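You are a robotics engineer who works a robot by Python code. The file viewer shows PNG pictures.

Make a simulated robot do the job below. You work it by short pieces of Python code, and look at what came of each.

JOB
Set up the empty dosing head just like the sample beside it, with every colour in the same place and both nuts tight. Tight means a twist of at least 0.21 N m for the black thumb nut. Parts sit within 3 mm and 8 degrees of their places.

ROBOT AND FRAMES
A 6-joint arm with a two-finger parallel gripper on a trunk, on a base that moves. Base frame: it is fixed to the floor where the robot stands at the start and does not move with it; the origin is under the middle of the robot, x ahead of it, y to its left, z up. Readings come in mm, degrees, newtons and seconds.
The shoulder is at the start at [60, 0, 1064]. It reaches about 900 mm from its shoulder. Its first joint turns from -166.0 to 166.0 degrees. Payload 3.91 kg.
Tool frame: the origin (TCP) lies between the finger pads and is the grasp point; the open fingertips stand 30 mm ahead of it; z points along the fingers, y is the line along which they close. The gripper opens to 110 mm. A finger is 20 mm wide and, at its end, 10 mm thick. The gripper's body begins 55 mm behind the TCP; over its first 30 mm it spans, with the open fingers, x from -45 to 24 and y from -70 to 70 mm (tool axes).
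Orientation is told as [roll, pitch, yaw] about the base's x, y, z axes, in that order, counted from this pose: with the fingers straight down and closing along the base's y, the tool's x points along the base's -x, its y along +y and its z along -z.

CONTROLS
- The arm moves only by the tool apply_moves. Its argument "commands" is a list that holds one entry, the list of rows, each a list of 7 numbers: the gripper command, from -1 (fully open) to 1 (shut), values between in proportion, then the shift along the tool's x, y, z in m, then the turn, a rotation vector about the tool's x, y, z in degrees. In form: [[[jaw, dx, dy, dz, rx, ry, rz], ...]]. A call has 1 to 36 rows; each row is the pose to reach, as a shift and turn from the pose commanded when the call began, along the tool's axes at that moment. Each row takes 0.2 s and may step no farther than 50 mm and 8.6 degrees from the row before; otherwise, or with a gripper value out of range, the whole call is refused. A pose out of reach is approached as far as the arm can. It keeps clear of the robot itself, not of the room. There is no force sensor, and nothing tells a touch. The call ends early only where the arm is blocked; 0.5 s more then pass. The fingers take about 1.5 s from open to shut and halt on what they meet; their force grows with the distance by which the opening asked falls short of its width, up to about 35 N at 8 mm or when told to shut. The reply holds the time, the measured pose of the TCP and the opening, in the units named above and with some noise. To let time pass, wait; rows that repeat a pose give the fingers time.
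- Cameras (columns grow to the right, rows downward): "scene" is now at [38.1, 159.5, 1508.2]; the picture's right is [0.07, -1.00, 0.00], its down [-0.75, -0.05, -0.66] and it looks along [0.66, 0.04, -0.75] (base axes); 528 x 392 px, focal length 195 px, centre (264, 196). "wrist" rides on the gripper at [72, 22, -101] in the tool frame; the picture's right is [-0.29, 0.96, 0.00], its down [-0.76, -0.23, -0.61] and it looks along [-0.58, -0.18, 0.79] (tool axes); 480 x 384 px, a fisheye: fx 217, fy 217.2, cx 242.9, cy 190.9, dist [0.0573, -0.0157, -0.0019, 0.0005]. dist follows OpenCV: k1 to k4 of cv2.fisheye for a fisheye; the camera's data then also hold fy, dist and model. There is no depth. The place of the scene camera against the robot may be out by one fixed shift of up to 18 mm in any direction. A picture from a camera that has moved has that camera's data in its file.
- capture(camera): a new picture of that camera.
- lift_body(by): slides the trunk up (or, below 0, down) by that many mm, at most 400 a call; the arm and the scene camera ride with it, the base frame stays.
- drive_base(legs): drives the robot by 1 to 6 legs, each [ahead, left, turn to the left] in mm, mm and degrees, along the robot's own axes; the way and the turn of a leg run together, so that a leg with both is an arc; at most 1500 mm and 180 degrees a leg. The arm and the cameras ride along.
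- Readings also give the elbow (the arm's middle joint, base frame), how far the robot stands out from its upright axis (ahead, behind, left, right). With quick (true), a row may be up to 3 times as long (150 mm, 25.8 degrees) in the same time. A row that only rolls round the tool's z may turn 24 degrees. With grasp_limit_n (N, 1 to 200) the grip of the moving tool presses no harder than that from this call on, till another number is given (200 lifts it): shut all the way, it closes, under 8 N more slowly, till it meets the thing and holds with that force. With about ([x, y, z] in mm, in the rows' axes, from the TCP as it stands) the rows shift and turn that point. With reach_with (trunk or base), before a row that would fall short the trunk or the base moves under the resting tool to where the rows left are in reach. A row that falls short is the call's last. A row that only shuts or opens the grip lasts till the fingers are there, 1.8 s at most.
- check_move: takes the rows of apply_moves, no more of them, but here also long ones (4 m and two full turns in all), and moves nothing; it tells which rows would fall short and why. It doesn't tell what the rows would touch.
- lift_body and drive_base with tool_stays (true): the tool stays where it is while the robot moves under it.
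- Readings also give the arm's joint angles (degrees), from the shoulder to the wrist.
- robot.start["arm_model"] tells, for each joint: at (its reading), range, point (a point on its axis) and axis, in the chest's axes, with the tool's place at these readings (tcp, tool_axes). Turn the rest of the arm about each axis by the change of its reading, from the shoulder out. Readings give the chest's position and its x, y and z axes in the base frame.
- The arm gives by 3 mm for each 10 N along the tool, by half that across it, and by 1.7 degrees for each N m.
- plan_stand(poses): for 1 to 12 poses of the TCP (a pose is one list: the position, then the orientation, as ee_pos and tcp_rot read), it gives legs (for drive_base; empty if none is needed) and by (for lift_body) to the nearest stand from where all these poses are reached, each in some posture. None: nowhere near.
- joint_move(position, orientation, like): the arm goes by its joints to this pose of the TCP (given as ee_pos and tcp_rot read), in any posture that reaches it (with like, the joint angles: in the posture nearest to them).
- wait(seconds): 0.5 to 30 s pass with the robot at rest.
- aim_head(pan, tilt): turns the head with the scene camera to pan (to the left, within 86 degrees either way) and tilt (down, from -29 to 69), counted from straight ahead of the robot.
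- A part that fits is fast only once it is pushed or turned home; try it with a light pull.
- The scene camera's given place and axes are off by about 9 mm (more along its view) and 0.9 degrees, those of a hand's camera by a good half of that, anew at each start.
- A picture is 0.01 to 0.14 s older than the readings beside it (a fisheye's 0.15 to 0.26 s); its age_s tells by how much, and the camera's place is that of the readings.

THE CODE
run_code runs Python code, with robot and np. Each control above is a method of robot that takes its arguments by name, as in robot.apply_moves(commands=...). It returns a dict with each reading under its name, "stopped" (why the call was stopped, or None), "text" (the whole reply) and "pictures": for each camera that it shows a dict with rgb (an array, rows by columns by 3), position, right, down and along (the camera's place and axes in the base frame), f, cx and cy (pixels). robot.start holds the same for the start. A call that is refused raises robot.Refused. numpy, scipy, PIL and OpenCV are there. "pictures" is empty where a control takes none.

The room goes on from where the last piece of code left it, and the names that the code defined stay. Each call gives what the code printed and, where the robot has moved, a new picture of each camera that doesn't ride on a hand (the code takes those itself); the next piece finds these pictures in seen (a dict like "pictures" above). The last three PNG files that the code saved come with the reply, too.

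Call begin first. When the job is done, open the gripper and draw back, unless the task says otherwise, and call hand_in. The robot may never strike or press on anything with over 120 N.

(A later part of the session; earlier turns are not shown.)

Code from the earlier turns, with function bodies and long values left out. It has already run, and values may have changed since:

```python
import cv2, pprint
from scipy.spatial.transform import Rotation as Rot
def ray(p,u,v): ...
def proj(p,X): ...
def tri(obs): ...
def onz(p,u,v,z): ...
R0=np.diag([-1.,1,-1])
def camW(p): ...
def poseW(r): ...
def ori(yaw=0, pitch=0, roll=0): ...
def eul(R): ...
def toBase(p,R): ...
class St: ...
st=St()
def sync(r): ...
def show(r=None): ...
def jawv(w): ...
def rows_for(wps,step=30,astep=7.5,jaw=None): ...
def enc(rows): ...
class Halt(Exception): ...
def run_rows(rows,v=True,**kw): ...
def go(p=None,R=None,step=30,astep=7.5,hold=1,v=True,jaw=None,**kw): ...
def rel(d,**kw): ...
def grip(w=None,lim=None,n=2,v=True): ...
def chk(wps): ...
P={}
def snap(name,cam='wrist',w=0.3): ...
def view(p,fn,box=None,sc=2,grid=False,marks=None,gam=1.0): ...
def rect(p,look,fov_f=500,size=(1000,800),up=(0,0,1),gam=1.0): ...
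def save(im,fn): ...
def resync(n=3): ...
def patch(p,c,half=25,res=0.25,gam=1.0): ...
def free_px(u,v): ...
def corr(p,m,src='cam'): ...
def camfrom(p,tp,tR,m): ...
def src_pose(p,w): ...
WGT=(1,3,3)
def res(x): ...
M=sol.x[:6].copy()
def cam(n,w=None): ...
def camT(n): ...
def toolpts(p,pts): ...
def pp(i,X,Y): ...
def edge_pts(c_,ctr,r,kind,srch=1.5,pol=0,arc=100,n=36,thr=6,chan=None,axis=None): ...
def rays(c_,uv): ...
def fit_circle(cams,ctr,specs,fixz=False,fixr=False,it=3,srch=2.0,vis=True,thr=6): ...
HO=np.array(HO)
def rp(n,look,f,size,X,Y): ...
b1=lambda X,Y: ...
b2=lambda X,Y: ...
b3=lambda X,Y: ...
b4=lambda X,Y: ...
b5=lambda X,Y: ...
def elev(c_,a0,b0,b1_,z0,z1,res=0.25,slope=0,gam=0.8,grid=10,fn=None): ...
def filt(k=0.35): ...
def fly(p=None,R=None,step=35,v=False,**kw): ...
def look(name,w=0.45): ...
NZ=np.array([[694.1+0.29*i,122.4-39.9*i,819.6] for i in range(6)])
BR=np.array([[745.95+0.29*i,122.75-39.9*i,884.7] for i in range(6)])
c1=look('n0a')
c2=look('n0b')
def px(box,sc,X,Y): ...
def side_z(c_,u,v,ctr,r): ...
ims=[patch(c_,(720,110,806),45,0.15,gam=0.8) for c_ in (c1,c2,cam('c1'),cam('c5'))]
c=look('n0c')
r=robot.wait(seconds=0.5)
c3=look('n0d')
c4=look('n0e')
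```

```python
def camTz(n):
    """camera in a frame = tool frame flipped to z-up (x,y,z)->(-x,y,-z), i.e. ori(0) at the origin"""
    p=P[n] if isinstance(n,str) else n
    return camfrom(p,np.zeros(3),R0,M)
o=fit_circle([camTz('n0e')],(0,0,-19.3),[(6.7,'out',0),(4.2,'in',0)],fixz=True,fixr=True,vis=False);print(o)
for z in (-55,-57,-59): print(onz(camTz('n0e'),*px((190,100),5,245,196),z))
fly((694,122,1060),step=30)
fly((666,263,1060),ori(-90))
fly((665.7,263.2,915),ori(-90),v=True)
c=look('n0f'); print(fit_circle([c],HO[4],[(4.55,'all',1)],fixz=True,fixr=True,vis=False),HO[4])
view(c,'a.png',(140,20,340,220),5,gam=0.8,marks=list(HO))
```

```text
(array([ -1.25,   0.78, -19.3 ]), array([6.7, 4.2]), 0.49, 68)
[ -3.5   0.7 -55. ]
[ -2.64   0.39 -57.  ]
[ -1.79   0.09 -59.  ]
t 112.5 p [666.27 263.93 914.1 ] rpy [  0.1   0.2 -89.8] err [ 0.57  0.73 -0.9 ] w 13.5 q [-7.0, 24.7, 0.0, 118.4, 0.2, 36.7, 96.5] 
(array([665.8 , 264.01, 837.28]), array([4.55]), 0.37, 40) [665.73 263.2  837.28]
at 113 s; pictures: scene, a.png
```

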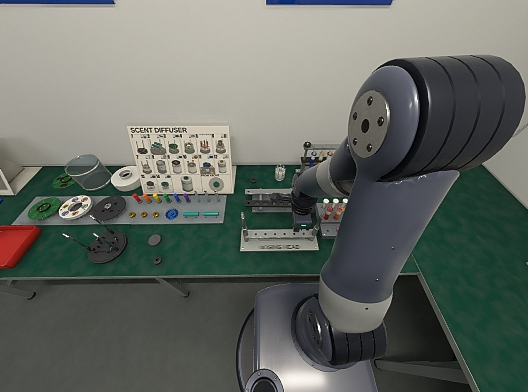

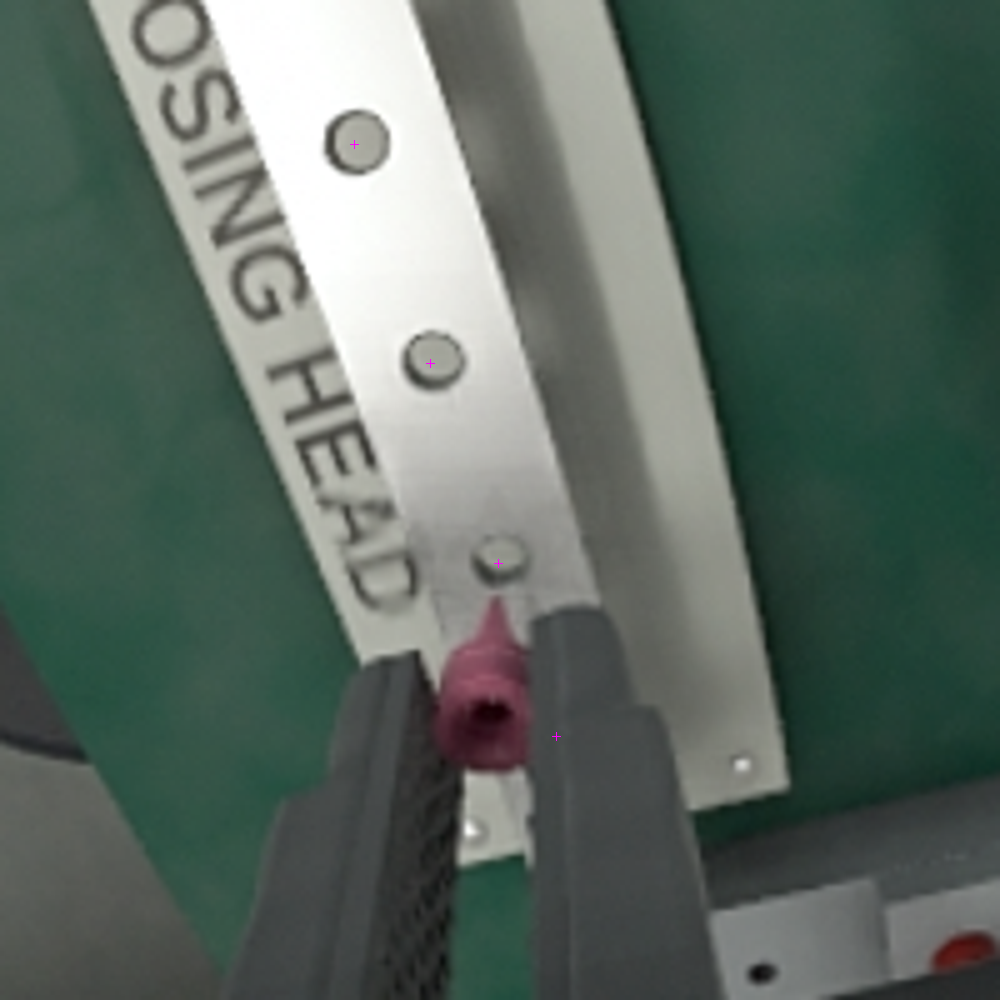

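```python
ims=[]
for z in (890,877,872,869,867):
    go((665.3,262.4,z),step=5,hold=2)
    ims.append(view(look('t'),None,(195,105,275,195),3.6,gam=0.8))
save(np.hstack(ims),'a.png')
```

```text
t 114.0 p [665.18 261.44 890.  ] rpy [  0.1   0.2 -89.8] err [-0.12 -0.96  0.  ] w 13.5 q [-6.8, 28.9, 0.0, 119.1, 0.2, 31.8, 96.3] 
t 115.1 p [664.94 263.43 877.  ] rpy [  0.1  -0.1 -89.8] err [-0.36  1.03  0.  ] w 13.5 q [-7.0, 31.4, 0.0, 119.4, -0.1, 29.1, 96.7] 
t 115.8 p [664.97 262.82 871.6 ] rpy [  0.2  -0.1 -89.8] err [-0.33  0.42 -0.4 ] w 13.5 q [-6.9, 32.2, 0.0, 119.5, -0.2, 28.1, 96.7] 
t 116.5 p [665.43 261.7  870.7 ] rpy [  0.2  -0.1 -89.8] err [ 0.13 -0.7   1.7 ] w 13.5 q [-7.0, 32.5, 0.0, 119.5, -0.3, 27.8, 96.9] 
t 117.2 p [665.45 261.6  870.6 ] rpy [  0.2   0.  -89.8] err [ 0.15 -0.8   3.6 ] w 13.5 q [-6.9, 32.6, 0.0, 119.5, 0.0, 27.7, 96.5]
at 117 s; pictures: scene, a.png
```

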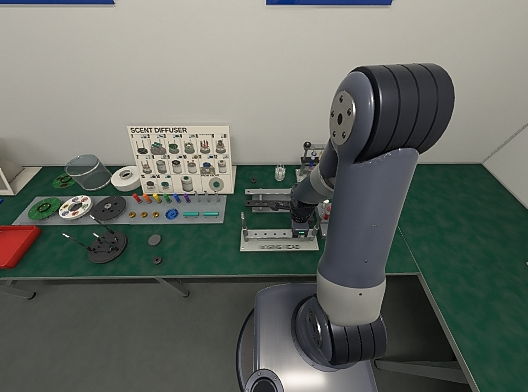

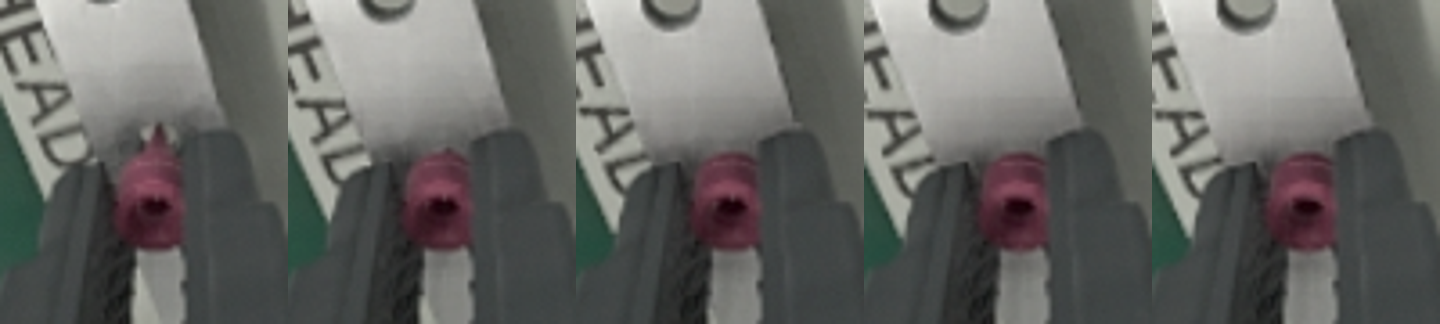

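```python
go((665.3,262.4,870.5),hold=0,v=False)
grip(26,n=1)
go((665.3,262.4,915),step=10,hold=2)
c=look('t'); a=view(c,None,(170,50,310,190),5,gam=0.8)
print(fit_circle([c],HO[4]+[0,0,14],[(6.7,'out',0),(4.2,'in',0)],fixz=True,fixr=True,vis=False))
fly((665,263,1060))
fly((690,82,1060),ori(0,-15))
def tcp_for(pt,R,tool): return np.array(pt,float)-R@np.array(tool,float)
RL=ori(0,-15)
pk=tcp_for(NZ[1],RL,(0,0,0)); 
# lowest finger corner 2 mm over the rack; nozzle axis through the pad middle 5 mm above the tips
def lean_tcp(ax,zlow,R,zt=25):
    p=np.array([ax[0],ax[1],0.])-R@np.array([0,0,zt]); p[2]=zlow-min((R@np.array([x,0,30]))[2] for x in(-10,10)); return p
pk=lean_tcp(NZ[1],808,RL); print(pk)
fly(pk+[0,0,35],RL,v=True)
c=look('t'); print(fit_circle([c],NZ[1],[(6.7,'out',0),(4.0,'in',1)],fixz=True,fixr=True,vis=False),NZ[1])
save(np.hstack([a,view(c,None,(150,30,350,230),3.5,gam=0.8,marks=list(NZ))]),'a.png')
```

```text
t 118.4 p [664.75 264.31 869.  ] rpy [  0.1  -0.2 -89.8] err [-0.55  1.91 -1.5 ] w 26.2 q [-7.2, 32.5, 0.0, 119.5, -0.4, 27.9, 97.2] 
t 119.9 p [663.84 262.88 915.  ] rpy [  0.2  -0.2 -89.8] err [-1.46  0.48  0.  ] w 26.2 q [-7.0, 24.5, 0.0, 118.6, -0.3, 36.7, 96.9] 
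(array([666.19, 263.1 , 851.28]), array([6.7, 4.2]), 0.16, 77)
[687.92  82.5  839.57]
t 126.5 p [688.23  83.95 873.  ] rpy [  0.  -15.2  -0.1] err [ 0.31  1.45 -1.57] w 26.2 q [27.9, 33.6, 0.0, 118.9, 27.0, 15.7, -53.3] 
(array([693.25,  83.12, 819.6 ]), array([6.7, 4. ]), 0.21, 77) [694.39  82.5  819.6 ]
at 127 s; pictures: scene, a.png
```

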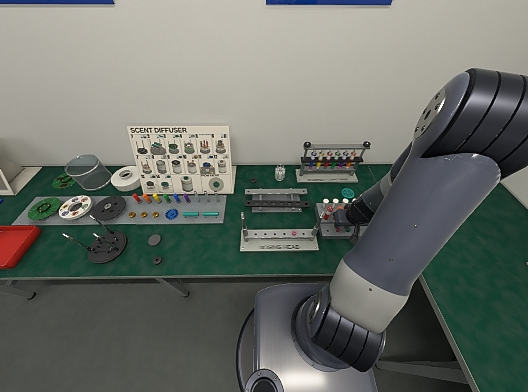

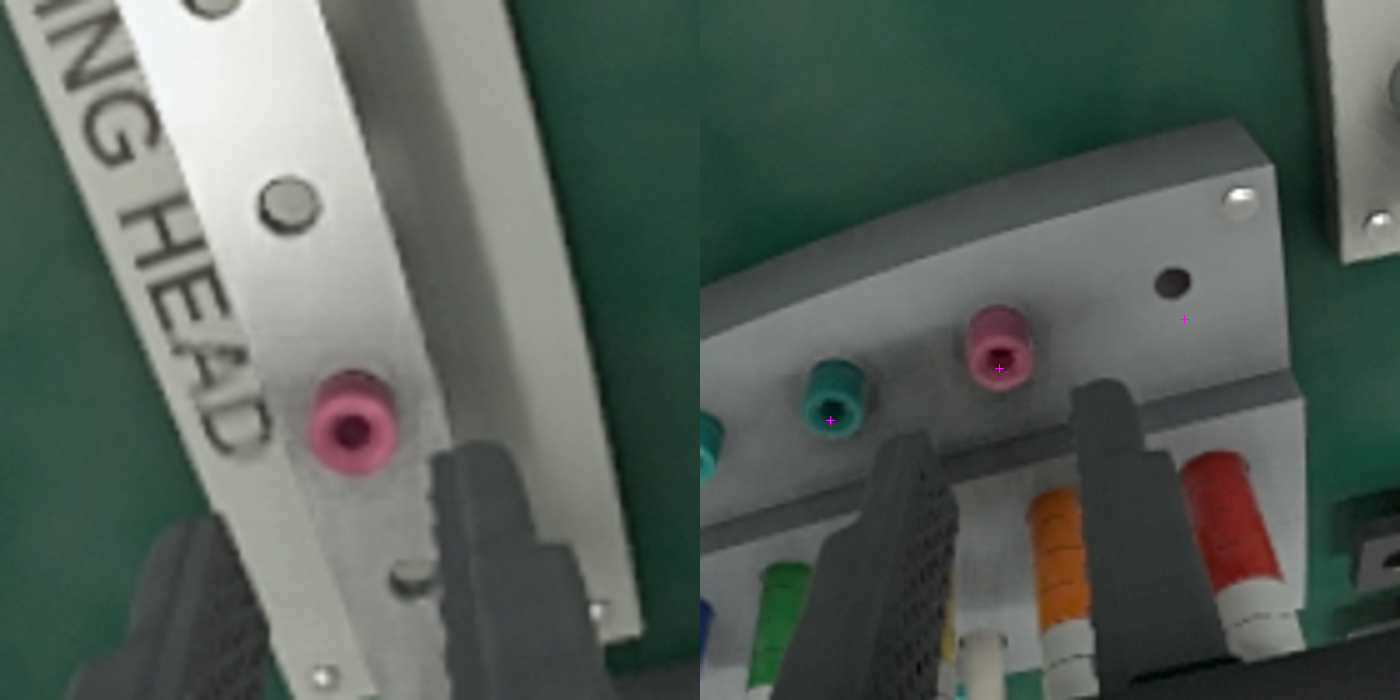

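```python
def draw_circ(im,ctr_patch,c,r,half,res,col=(255,0,255)):
    n=int(round(half/res)); X=n-(c[1]-ctr_patch[1])/res; Y=n-(c[0]-ctr_patch[0])/res
    for t in np.linspace(0,2*np.pi,24,endpoint=False): cv2.circle(im,(int(round(X+r/res*np.cos(t))),int(round(Y+r/res*np.sin(t)))),1,col,-1)
def pview(c_,ctr,circs,half=16,res=0.08,gam=0.7):
    im=patch(c_,ctr,half,res,gam).copy()
    for cc,r_ in circs: draw_circ(im,ctr,cc,r_,half,res)
    return im
c=look('t');p=P['t']
print(src_pose(p,(1,0,0))[0],p['tcp'][0],p['cmd'][0],eul(src_pose(p,(1,0,0))[1]),eul(p['tcp'][1]),eul(p['cmd'][1]))
o=fit_circle([c],NZ[1]+[-2,0,0],[(6.7,'out',0),(4.0,'in',1)],fixz=True,fixr=True,vis=False);print(o)
o2=fit_circle([c],[694.1-2,122.4,806],[(3.8,'all',1)],fixz=True,fixr=False,vis=False);print(o2)
o3=fit_circle([P['n0e']['look']],[694.1,122.4,806],[(3.8,'all',1)],fixz=True,fixr=False,vis=False);print(o3)
print(fit_circle([P['n0e']['look'],c],[694.1,122.4,806],[(3.8,'all',1)],vis=False))
save(np.hstack([pview(c,NZ[1],[(o[0],6.7),(o[0],4)]),pview(c,[694.1,122.4,806],[(o2[0],o2[1][0])])]),'a.png')
```

```text
[688.1   82.65 871.7 ] [688.23  83.95 873.  ] [688.03  83.01 874.02] [  0.09 -15.12  -0.03] [  0.  -15.2  -0.1] [ -0.   -15.07  -0.03]
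(array([693.25,  83.08, 819.6 ]), array([6.7, 4. ]), 0.19, 77)
(array([693.99, 122.98, 806.  ]), array([4.07]), 0.07, 40)
(array([693.56, 121.54, 806.  ]), array([4.13]), 0.07, 40)
(array([694.11, 122.9 , 805.74]), array([4.05]), 0.22, 76)
at 127 s; pictures: a.png
```

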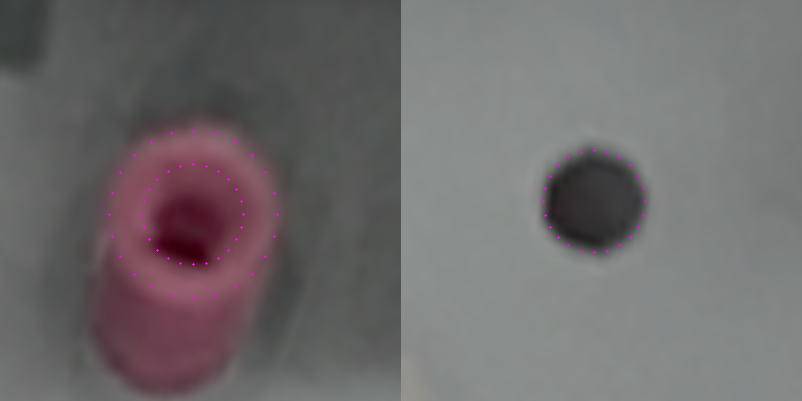

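```python
def in_hand(name,Rw,guess,specs,z=None):
    """locate a horizontal circle held in the hand; returns offset from the TCP in world axes for orientation Rw"""
    c_=camfrom(P[name],np.zeros(3),Rw,M)
    o=fit_circle([c_],guess,specs,fixz=True,fixr=True,vis=False)
    return o,c_
NSP=[(6.7,'out',0),(4.2,'in',0)]
pk=lean_tcp((694.1,83.1),808,RL)
go(pk,RL,step=7,hold=2)
look('t0')
grip(None,lim=15,n=1); r=robot.wait(seconds=0.5); show(r); look('t1')
zg=src_pose(P['t1'],WGT)[0][2]
rel((0,0,40),step=6,hold=2); look('t2')
g=np.array([694.1,83.1,819.3])-np.r_[pk[:2],zg]
o,ch=in_hand('t2',RL,g,NSP); print(g,o)
o0,ch0=in_hand('t0',RL,g,NSP); print(o0)
save(np.hstack([view(x,None,(190,100,290,200),5,gam=0.7) for x in ('t0','t1')]+[view(ch,None,(190,100,290,200),5,gam=0.7,marks=[o[0],o[0]-[0,0,13.5],o[0]-[0,0,39]])]),'a.png')
```

```text
t 128.0 p [687.48  82.24 840.6 ] rpy [  0.  -15.2  -0.1] err [-0.15 -0.86  1.03] w 26.2 q [28.1, 40.0, 0.0, 118.8, 42.6, 10.5, -69.4] 
t 129.3 p [687.94  82.45 840.6 ] rpy [ -0.  -15.   -0.2] err [ 0.31 -0.65  1.03] w 13.5 q [27.9, 40.0, 0.0, 118.6, 41.0, 10.7, -67.7] 
t 129.8 p [687.94  82.45 840.6 ] rpy [ -0.  -15.   -0.2] err [ 0.31 -0.65  1.03] w 13.4 q [27.9, 40.0, 0.0, 118.6, 41.0, 10.7, -67.7] 
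t 131.6 p [686.95  83.25 880.1 ] rpy [ -0.  -15.   -0.2] err [-0.68  0.15  0.53] w 13.4 q [28.0, 32.3, 0.0, 118.7, 24.5, 17.1, -50.7] 
[  6.47   0.   -20.64] (array([  7.62,  -0.05, -20.64]), array([6.7, 4.2]), 0.33, 60)
(array([  7.99,   0.55, -20.64]), array([6.7, 4.2]), 0.4, 77)
at 132 s; pictures: scene, a.png
```

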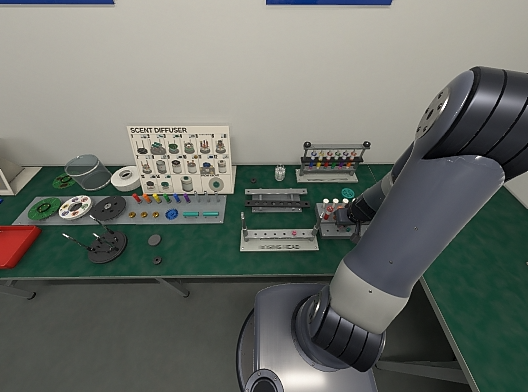

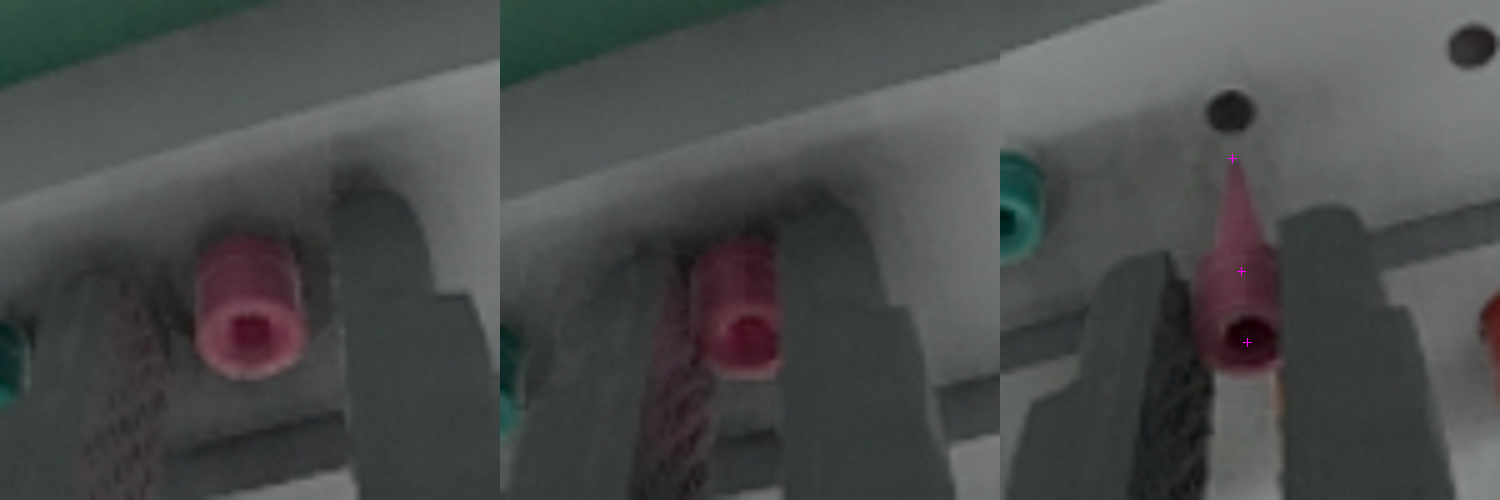

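```python
def Rz(a): return Rot.from_euler('z',a,degrees=True).as_matrix()
def hover_hole(k,off,yaw,pitch,dz=45):
    R=ori(yaw,pitch); o=Rz(yaw)@np.array(off,float)
    tgt=np.r_[HO[k][:2],837.3+13.5]-o
    fly([st.p[0],st.p[1],1065],step=30)
    fly([tgt[0],tgt[1],1065],R)
    fly(tgt+[0,0,dz],R,step=25,v=True)
    c=look('hv'); f=fit_circle([c],[HO[k][0],HO[k][1],837.3],[(4.55,'all',1)],fixz=True,fixr=True,vis=False,thr=3); print('hole',f,HO[k])
    return tgt,o,c,f
tgt,o,c,f=hover_hole(0,(7.0,0.3,-20.6),90,-15)
save(np.hstack([view(c,None,(150,50,350,250),4,gam=0.8,marks=list(HO)),cv2.resize(pview(c,HO[0],[(f[0],4.55)]),(800,800))]),'a.png')
```

```text
t 139.2 p [665.71 400.6  916.6 ] rpy [  0.  -14.9  90.2] err [ 0.44 -0.48  0.2 ] w 13.4 q [-21.9, 27.6, 0.0, 114.8, 25.2, 34.5, -88.9] 
hole (array([664.59, 408.97, 837.3 ]), array([4.55]), 0.11, 40) [664.97 408.07 837.02]
at 139 s; pictures: scene, a.png
```

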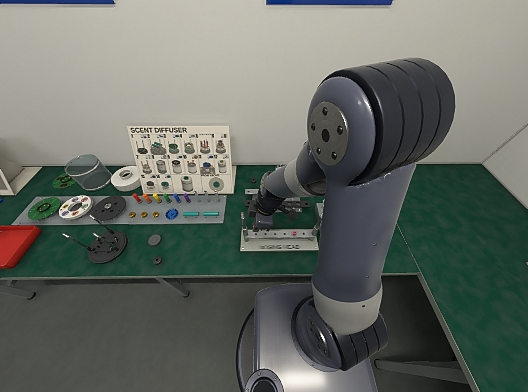

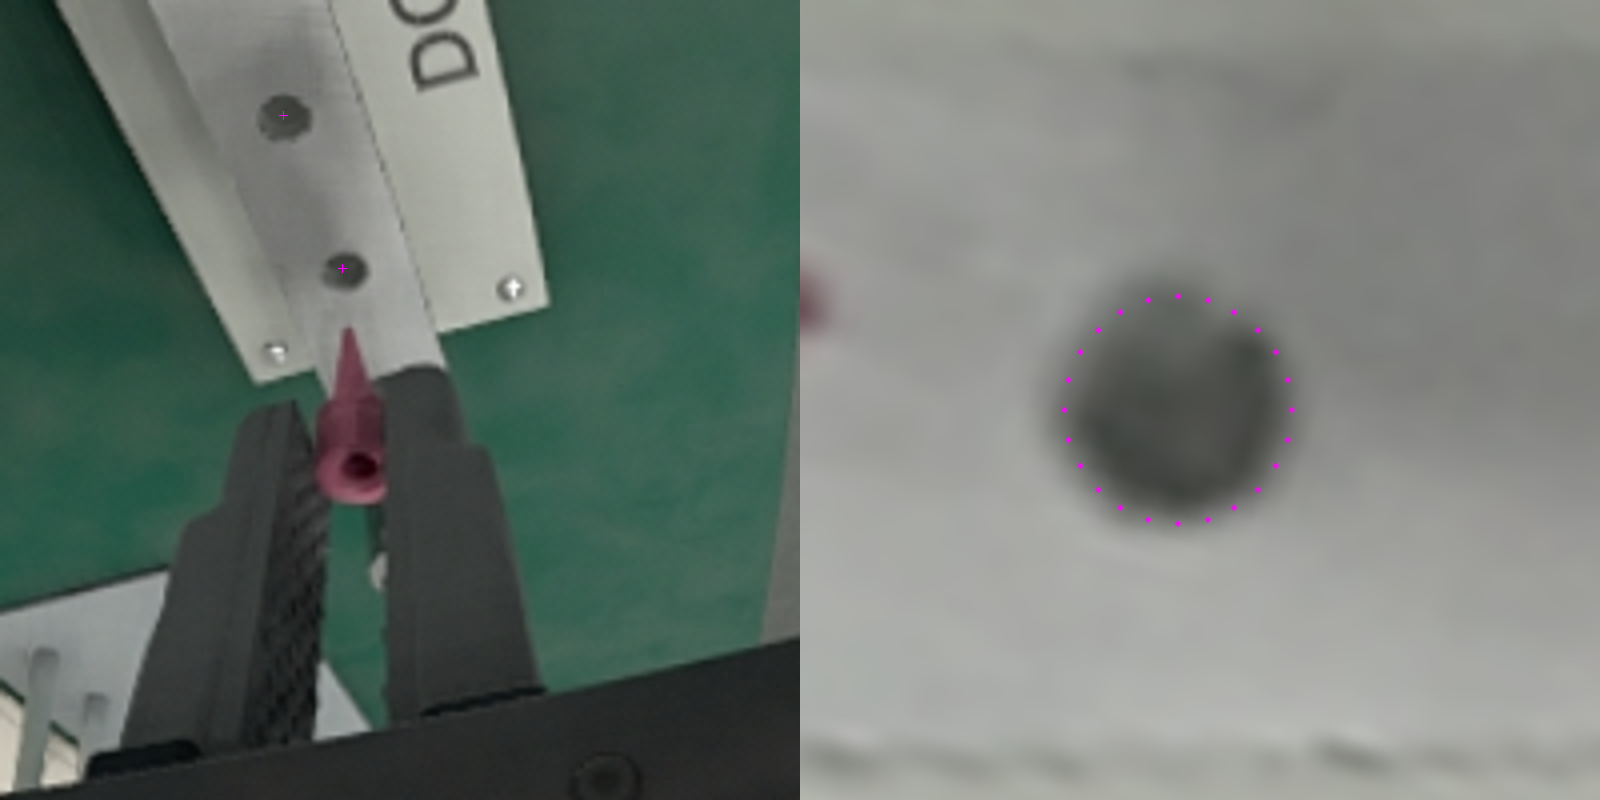

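```python
def seat_nozzle(xy,zt):
    ims=[]
    go([xy[0],xy[1],zt+16],step=8,hold=1,v=False); ims.append(view(look('t',0.3),None,(195,105,275,195),3.6,gam=0.8))
    r=go([xy[0],xy[1],zt+3],step=4,hold=2); e=poseW(r)[0]-st.p
    if e[2]>2.2:
        ims.append(view(look('t'),None,(195,105,275,195),3.6,gam=0.8)); save(np.hstack(ims),'err.png'); raise Halt('early contact')
    r=go([xy[0],xy[1],zt-3.2],step=2,hold=2); zc=poseW(r)[0][2]
    ims.append(view(look('t',0.3),None,(195,105,275,195),3.6,gam=0.8))
    go([xy[0],xy[1],zc],hold=0,v=False); grip(25,n=1,v=False)
    go([xy[0],xy[1],zt+45],step=10,hold=2,v=False)
    ims.append(view(look('after'),None,(175,60,295,195),2.4,gam=0.8))
    print('contact',zc,'expected',zt)
    return np.hstack(ims)
def pick_nozzle(i,yaw,pitch,yaw_note=None):
    R=ori(yaw,pitch)
    pk=lean_tcp(NZ[i],808 if pitch else 809,R)
    fly([st.p[0],st.p[1],1065],step=30)
    fly([pk[0],pk[1],1065],R)
    fly(pk+[0,0,35],R,step=25,v=True)
    c=look('t'); f=fit_circle([c],NZ[i]-[0,0,.3],[(6.7,'out',0),(4.0,'in',1)],fixz=True,fixr=True,vis=False); print('nozzle',f,NZ[i])
    xy=NZ[i][:2]+0.6*(f[0][:2]-NZ[i][:2])
    assert np.linalg.norm(xy-NZ[i][:2])<2
    pk=lean_tcp(xy,808 if pitch else 809,R)
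    go(pk,R,step=7,hold=2); look('t0',0.3)
    grip(None,lim=15,n=1,v=False); st.r=robot.wait(seconds=0.5); show(); look('t1',0.1)
    zg=src_pose(P['t1'],WGT)[0][2]
    rel((0,0,40),step=6,hold=2,v=False); look('t2')
    g=Rz(-yaw)@(np.r_[xy,819.3]-np.r_[pk[:2],zg])
    o,ch=in_hand('t2',ori(0,pitch),g,NSP); print('expected',g,'seen',o)
    off=(g+o[0])/2
    im=np.hstack([view(x,None,(195,105,275,195),3.6,gam=0.7) for x in ('t0','t1')]+[view(ch,None,(195,105,275,195),3.6,gam=0.7,marks=[off,off-[0,0,39]])])
    return off,im
a=seat_nozzle((664.8,401.4),tgt[2]); save(a,'a.png')
off,im=pick_nozzle(5,0,-15); save(im,'b.png')
tgt,o,c,f=hover_hole(5,off,-90,-15)
save(np.hstack([view(c,None,(150,50,350,250),3,gam=0.8,marks=list(HO)),cv2.resize(pview(c,HO[5],[(f[0],4.55)]),(600,600))]),'c.png')
```

```text
t 141.7 p [665.64 399.97 874.  ] rpy [ -0.  -14.8  90.1] err [ 0.84 -1.43 -0.4 ] w 13.4 q [-22.1, 34.8, 0.0, 115.6, 31.2, 27.4, -95.8] 
t 143.0 p [664.65 400.26 870.8 ] rpy [ -0.2 -15.   90.1] err [-0.15 -1.14  2.6 ] w 13.4 q [-22.1, 35.3, 0.0, 115.7, 32.1, 26.9, -96.7] 
contact 870.8 expected 871.4
t 154.1 p [686.94 -77.39 874.9 ] rpy [  0.1 -14.9   0.2] err [-2.14 -0.29  0.33] w 25.4 q [48.2, 41.9, 0.0, 99.6, 22.4, 30.5, -67.1] 
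nozzle (array([695.85, -76.4 , 819.3 ]), array([6.7, 4. ]), 0.31, 77) [695.55 -77.1  819.6 ]
t 156.1 p [689.16 -76.29 840.7 ] rpy [  0.1 -14.9   0.2] err [-0.1   0.39  1.13] w 25.4 q [48.0, 46.9, 0.0, 99.3, 25.9, 26.1, -70.9] 
t 157.8 p [688.91 -76.55 841.  ] rpy [  0.1 -14.8  -0.3] err [-0.35  0.13  1.43] w 13.3 q [48.0, 46.8, 0.0, 99.4, 25.7, 26.0, -70.3] 
expected [  6.47   0.   -20.72] seen (array([  6.66,   0.45, -20.72]), array([6.7, 4.2]), 0.51, 63)
t 166.8 p [664.   233.74 915.  ] rpy [  0.  -14.9 -89.9] err [-1.83  0.03 -1.52] w 13.3 q [-11.3, 26.1, 0.0, 118.0, -22.7, 41.0, 119.0] 
hole (array([666.1 , 227.39, 837.3 ]), array([4.55]), 0.39, 34) [666.05 227.13 837.68]
at 167 s; pictures: scene, a.png, b.png, c.png
```

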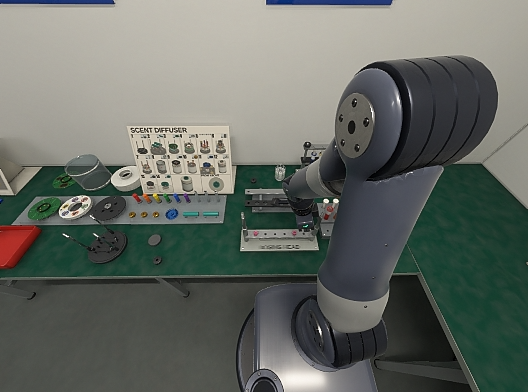

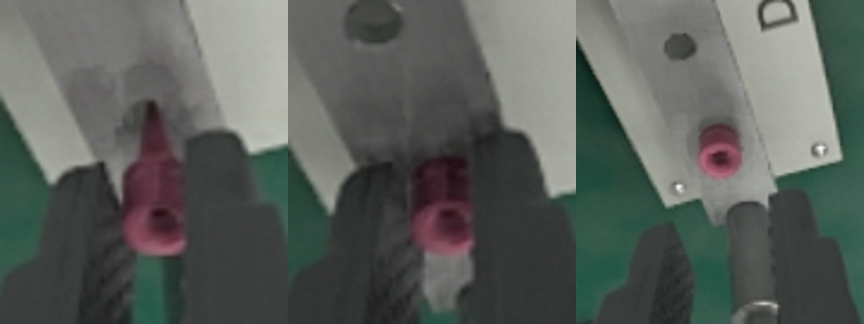

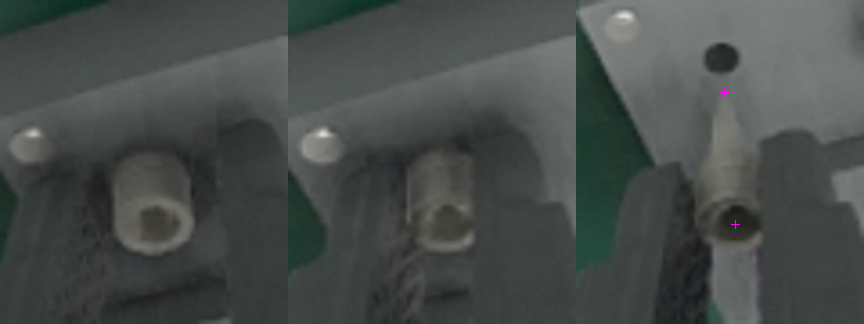

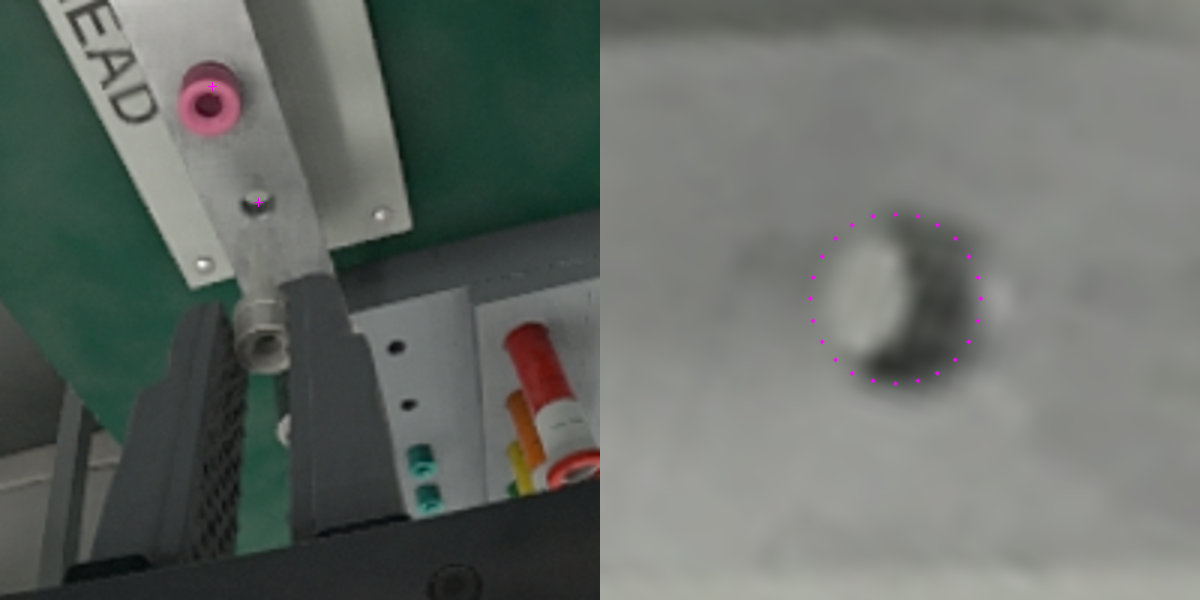

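```python
def xy_for(k,f,o):
    d=f[0][:2]-HO[k][:2] if f is not None else np.zeros(2)
    if np.linalg.norm(d)>1.8: d=d*0
    return HO[k][:2]+0.6*d-o[:2]
a=seat_nozzle(xy_for(5,f,o),tgt[2])
off,im=pick_nozzle(4,90,0)
tgt,o,c,f=hover_hole(1,off,90,0)
b=seat_nozzle(xy_for(1,f,o),tgt[2])
save(np.vstack([a,im,b]),'a.png')
```

```text
t 169.3 p [667.59 233.71 875.  ] rpy [ -0.2 -14.8 -89.9] err [ 1.73 -0.15  0.48] w 13.3 q [-11.2, 33.6, 0.0, 118.5, -26.9, 33.9, 124.2] 
t 170.6 p [665.81 232.5  870.9 ] rpy [ -0.1 -15.  -89.9] err [-0.05 -1.36  2.58] w 13.3 q [-11.3, 34.1, 0.0, 118.4, -27.6, 33.5, 125.1] 
contact 870.9 expected 871.5241008262103
t 182.4 p [695.21 -36.77 874.9 ] rpy [-0.1  0.1 89.9] err [-0.05  0.43  0.9 ] w 25.5 q [38.3, 42.5, 0.0, 96.6, -0.2, 40.7, -128.4] 
nozzle (array([695.34, -37.15, 819.3 ]), array([6.7, 4. ]), 0.22, 77) [695.26 -37.2  819.6 ]
t 184.1 p [695.41 -36.73 837.7 ] rpy [-0.1  0.1 89.9] err [ 0.1   0.44 -1.3 ] w 25.5 q [38.3, 47.2, 0.0, 96.6, -0.2, 36.0, -128.4] 
t 185.9 p [694.71 -37.29 839.3 ] rpy [ 0.1 -0.2 89.9] err [-0.59 -0.12  0.3 ] w 13.4 q [38.5, 47.4, 0.0, 96.1, 0.2, 36.7, -128.9] 
expected [  0.     0.   -19.83] seen (array([  0.01,   0.01, -19.83]), array([6.7, 4.2]), 0.34, 66)
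t 195.1 p [664.97 371.36 915.  ] rpy [ 0.  -0.2 89.9] err [-0.16 -0.29 -0.63] w 13.4 q [-25.7, 27.8, 0.0, 112.9, 0.3, 39.2, -64.8] 
hole (array([664.34, 372.59, 837.3 ]), array([4.55]), 0.27, 40) [665.12 371.65 837.85]
t 197.6 p [665.91 371.26 873.8 ] rpy [ 0.1 -0.2 89.9] err [ 1.26 -0.95  0.17] w 13.4 q [-25.6, 34.5, 0.0, 113.7, 0.6, 31.8, -65.1] 
t 198.9 p [664.9  372.16 869.7 ] rpy [-0.2 -0.1 90. ] err [ 0.24 -0.05  2.27] w 13.4 q [-25.8, 35.1, 0.0, 113.7, 0.3, 31.1, -64.7] 
contact 869.7 expected 870.6330484818841
at 202 s; pictures: scene, a.png
```

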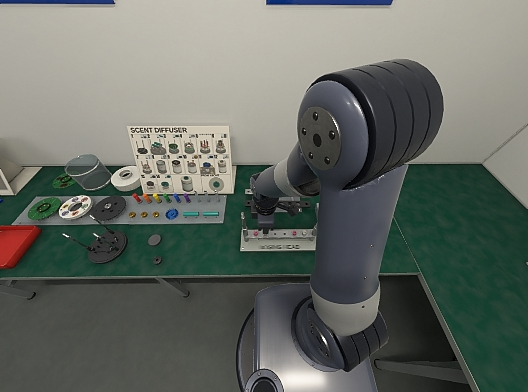

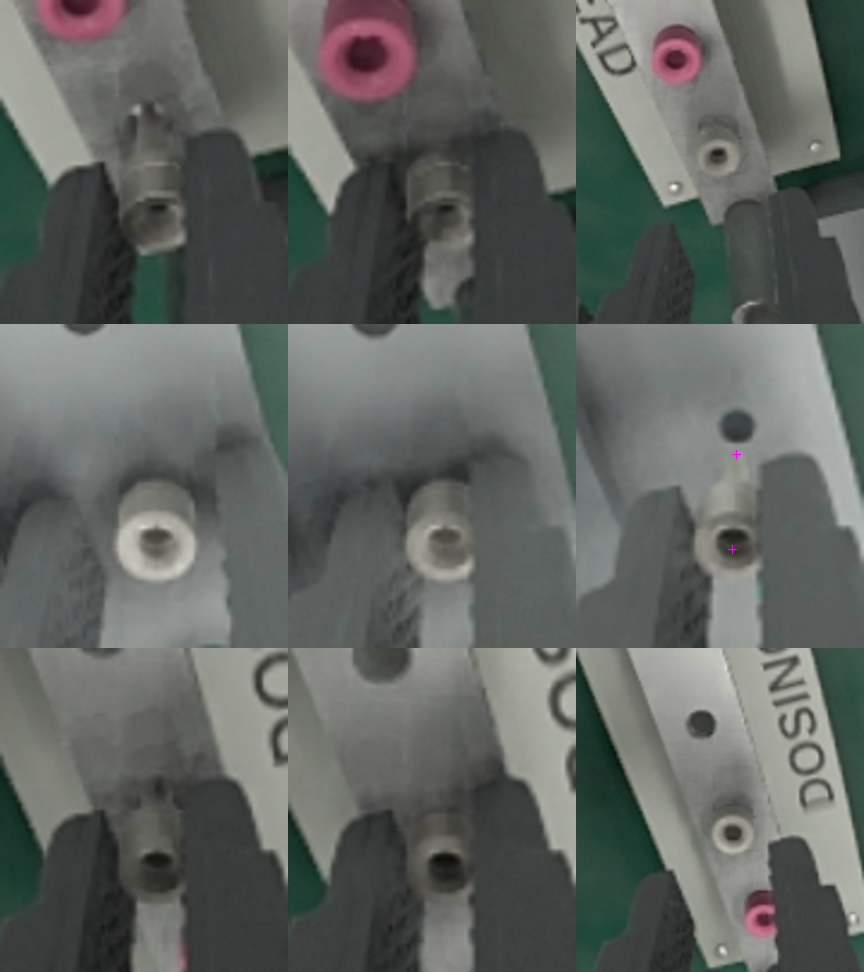

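```python
rows=[]
for i,k,yaw in ((2,2,90),(3,3,-90)):
    off,im=pick_nozzle(i,90,0)
    tgt,o,c,f=hover_hole(k,off,yaw,0)
    b=seat_nozzle(xy_for(k,f,o),tgt[2])
    rows.append(np.hstack([im,b]))
save(np.vstack(rows),'a.png')
fly([st.p[0],st.p[1],1065])
fly((800,320,1000),ori(-90),v=True) if False else None
```

```text
t 208.5 p [696.08  43.59 872.5 ] rpy [ 0.2  0.1 89.9] err [ 1.4   0.99 -1.5 ] w 25.2 q [28.8, 38.5, 0.0, 105.2, -0.2, 36.2, -118.9] 
nozzle (array([693.57,  42.26, 819.3 ]), array([6.7, 4. ]), 0.28, 73) [694.68  42.6  819.6 ]
t 210.6 p [694.66  43.07 839.7 ] rpy [ 0.1  0.1 89.9] err [0.64 0.67 0.7 ] w 25.2 q [28.9, 43.5, 0.0, 105.5, -0.2, 31.0, -119.0] 
t 212.5 p [693.96  42.51 838.  ] rpy [ 0.  -0.4 90.1] err [-0.05  0.11 -1.  ] w 13.7 q [29.2, 43.6, 0.0, 105.2, 0.6, 31.3, -120.0] 
expected [  0.     0.   -19.25] seen (array([ -0.41,   0.8 , -19.25]), array([6.7, 4.2]), 0.41, 68)
t 220.7 p [665.91 335.42 915.2 ] rpy [-0.1 -0.1 90. ] err [ 0.19 -0.29  0.15] w 13.7 q [-20.0, 26.2, 0.0, 115.4, 0.3, 38.2, -70.5] 
hole (array([664.97, 334.76, 837.3 ]), array([4.55]), 0.21, 40) [665.32 335.51 837.18]
t 223.2 p [665.2  336.29 873.2 ] rpy [ 0.  -0.1 90. ] err [-0.3   1.03  0.15] w 13.7 q [-19.9, 33.3, 0.0, 116.3, 0.4, 30.3, -70.6] 
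t 224.5 p [665.88 334.59 871.  ] rpy [-0.2 -0.1 90. ] err [ 0.38 -0.67  4.15] w 13.7 q [-20.0, 33.8, 0.0, 116.4, 0.2, 29.6, -70.4] 
contact 871.0 expected 870.0527018444036
t 233.7 p [694.5    1.88 873.6 ] rpy [ 0.  -0.1 90. ] err [-0.47 -0.82 -0.4 ] w 25.4 q [34.3, 40.4, 0.0, 101.1, 0.3, 38.6, -124.7] 
nozzle (array([694.41,   3.44, 819.3 ]), array([6.7, 4. ]), 0.24, 77) [694.97   2.7  819.6 ]
t 235.2 p [694.76   2.55 839.1 ] rpy [-0.1 -0.1 90. ] err [ 0.12 -0.59  0.1 ] w 25.4 q [34.1, 45.3, 0.0, 101.0, 0.4, 33.7, -124.6] 
t 236.9 p [694.96   2.08 838.9 ] rpy [ 0.  -0.1 90. ] err [ 0.33 -1.06 -0.1 ] w 13.6 q [34.1, 45.4, 0.0, 101.1, 0.3, 33.7, -124.5] 
expected [  0.     0.   -19.55] seen (array([ -0.24,   0.72, -19.55]), array([6.7, 4.2]), 0.46, 69)
t 247.9 p [665.24 298.41 915.9 ] rpy [  0.1  -0.2 -89.8] err [ 0.11 -0.91  0.55] w 13.6 q [-13.8, 25.2, 0.0, 117.4, -0.3, 37.3, 103.6] 
hole (array([665.71, 299.64, 837.3 ]), array([4.55]), 0.44, 40) [665.49 299.44 837.4 ]
t 250.4 p [666.47 298.89 874.6 ] rpy [  0.   -0.3 -89.8] err [ 1.2  -0.55  1.25] w 13.6 q [-13.9, 32.6, 0.0, 118.1, -0.6, 29.3, 104.0] 
t 251.7 p [666.93 300.01 870.1 ] rpy [ -0.   -0.2 -89.8] err [1.67 0.57 2.95] w 13.6 q [-13.8, 33.2, 0.0, 118.0, -0.5, 28.7, 103.8] 
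contact 870.1 expected 870.3484763992994
at 256 s; pictures: scene, a.png
```

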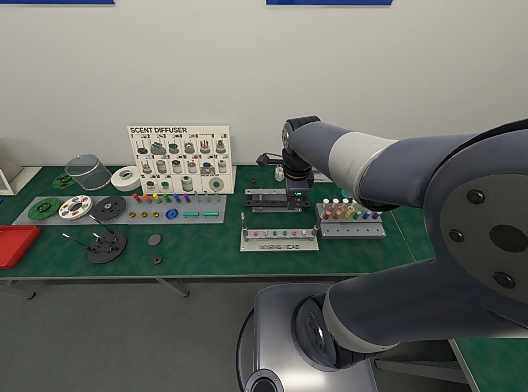

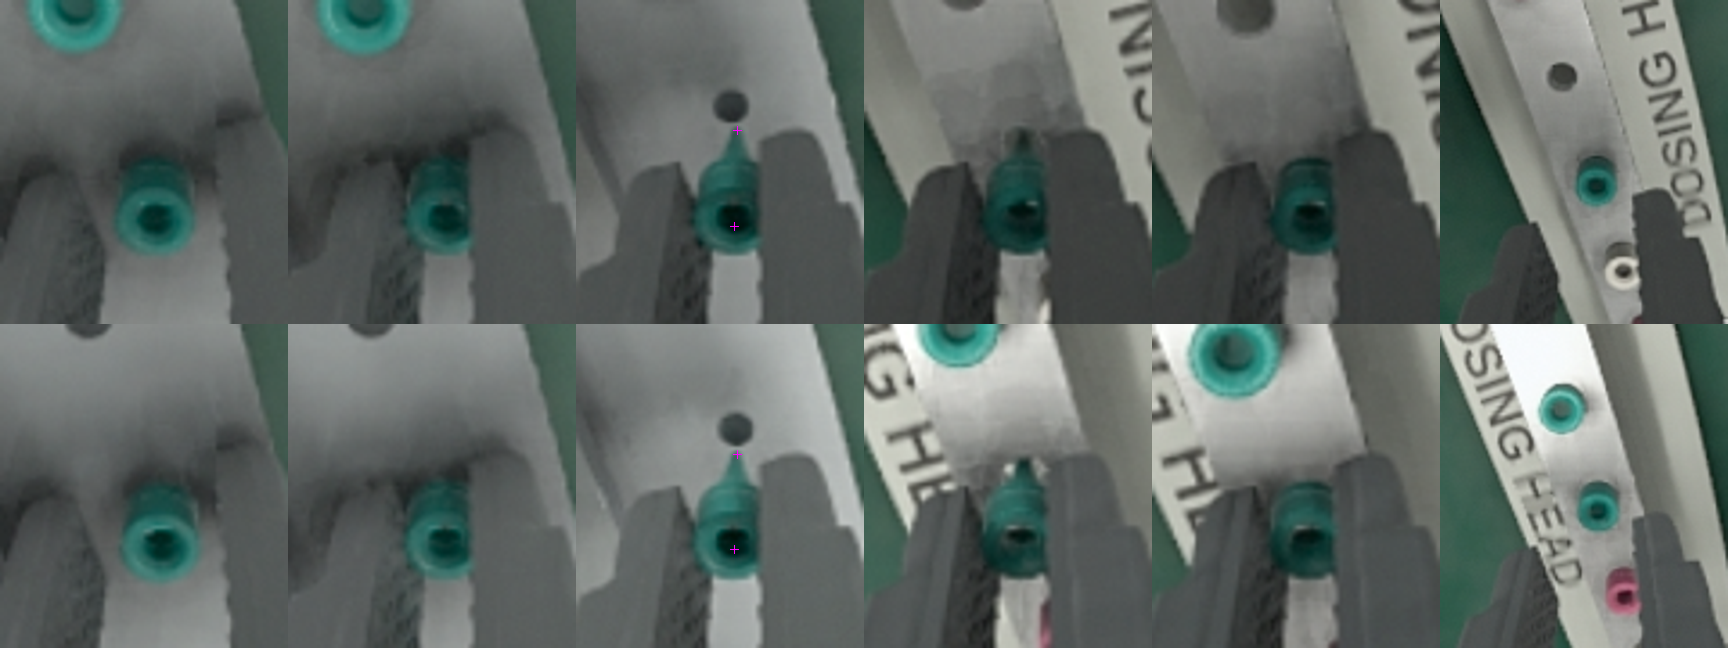

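```python
grip(110,n=1,v=False)
fly((850,320,1065),ori(-90))
views=[((850,340,960),ori(-90)),((850,260,960),ori(-90)),((880,320,970),ori(0)),((880,400,970),ori(0)),((880,240,970),ori(0)),((850,300,960),ori(90)),((850,380,960),ori(90))]
for i,(p,R) in enumerate(views):
    fly(p,R); snap('e%d'%i,w=0.5)
ims=[patch(cam('e%d'%i),(850,330,810),190,0.6,gam=0.7)[130:-130] for i in range(7)]
ims.append(ims[0]*0)
save(np.vstack([np.hstack(ims[i*2:i*2+2]) for i in range(4)]),'a.png')
view('e3','b.png',(40,0,440,240),3.5,grid=20,gam=0.7)
```

```text
at 273 s; pictures: scene, a.png, b.png
```

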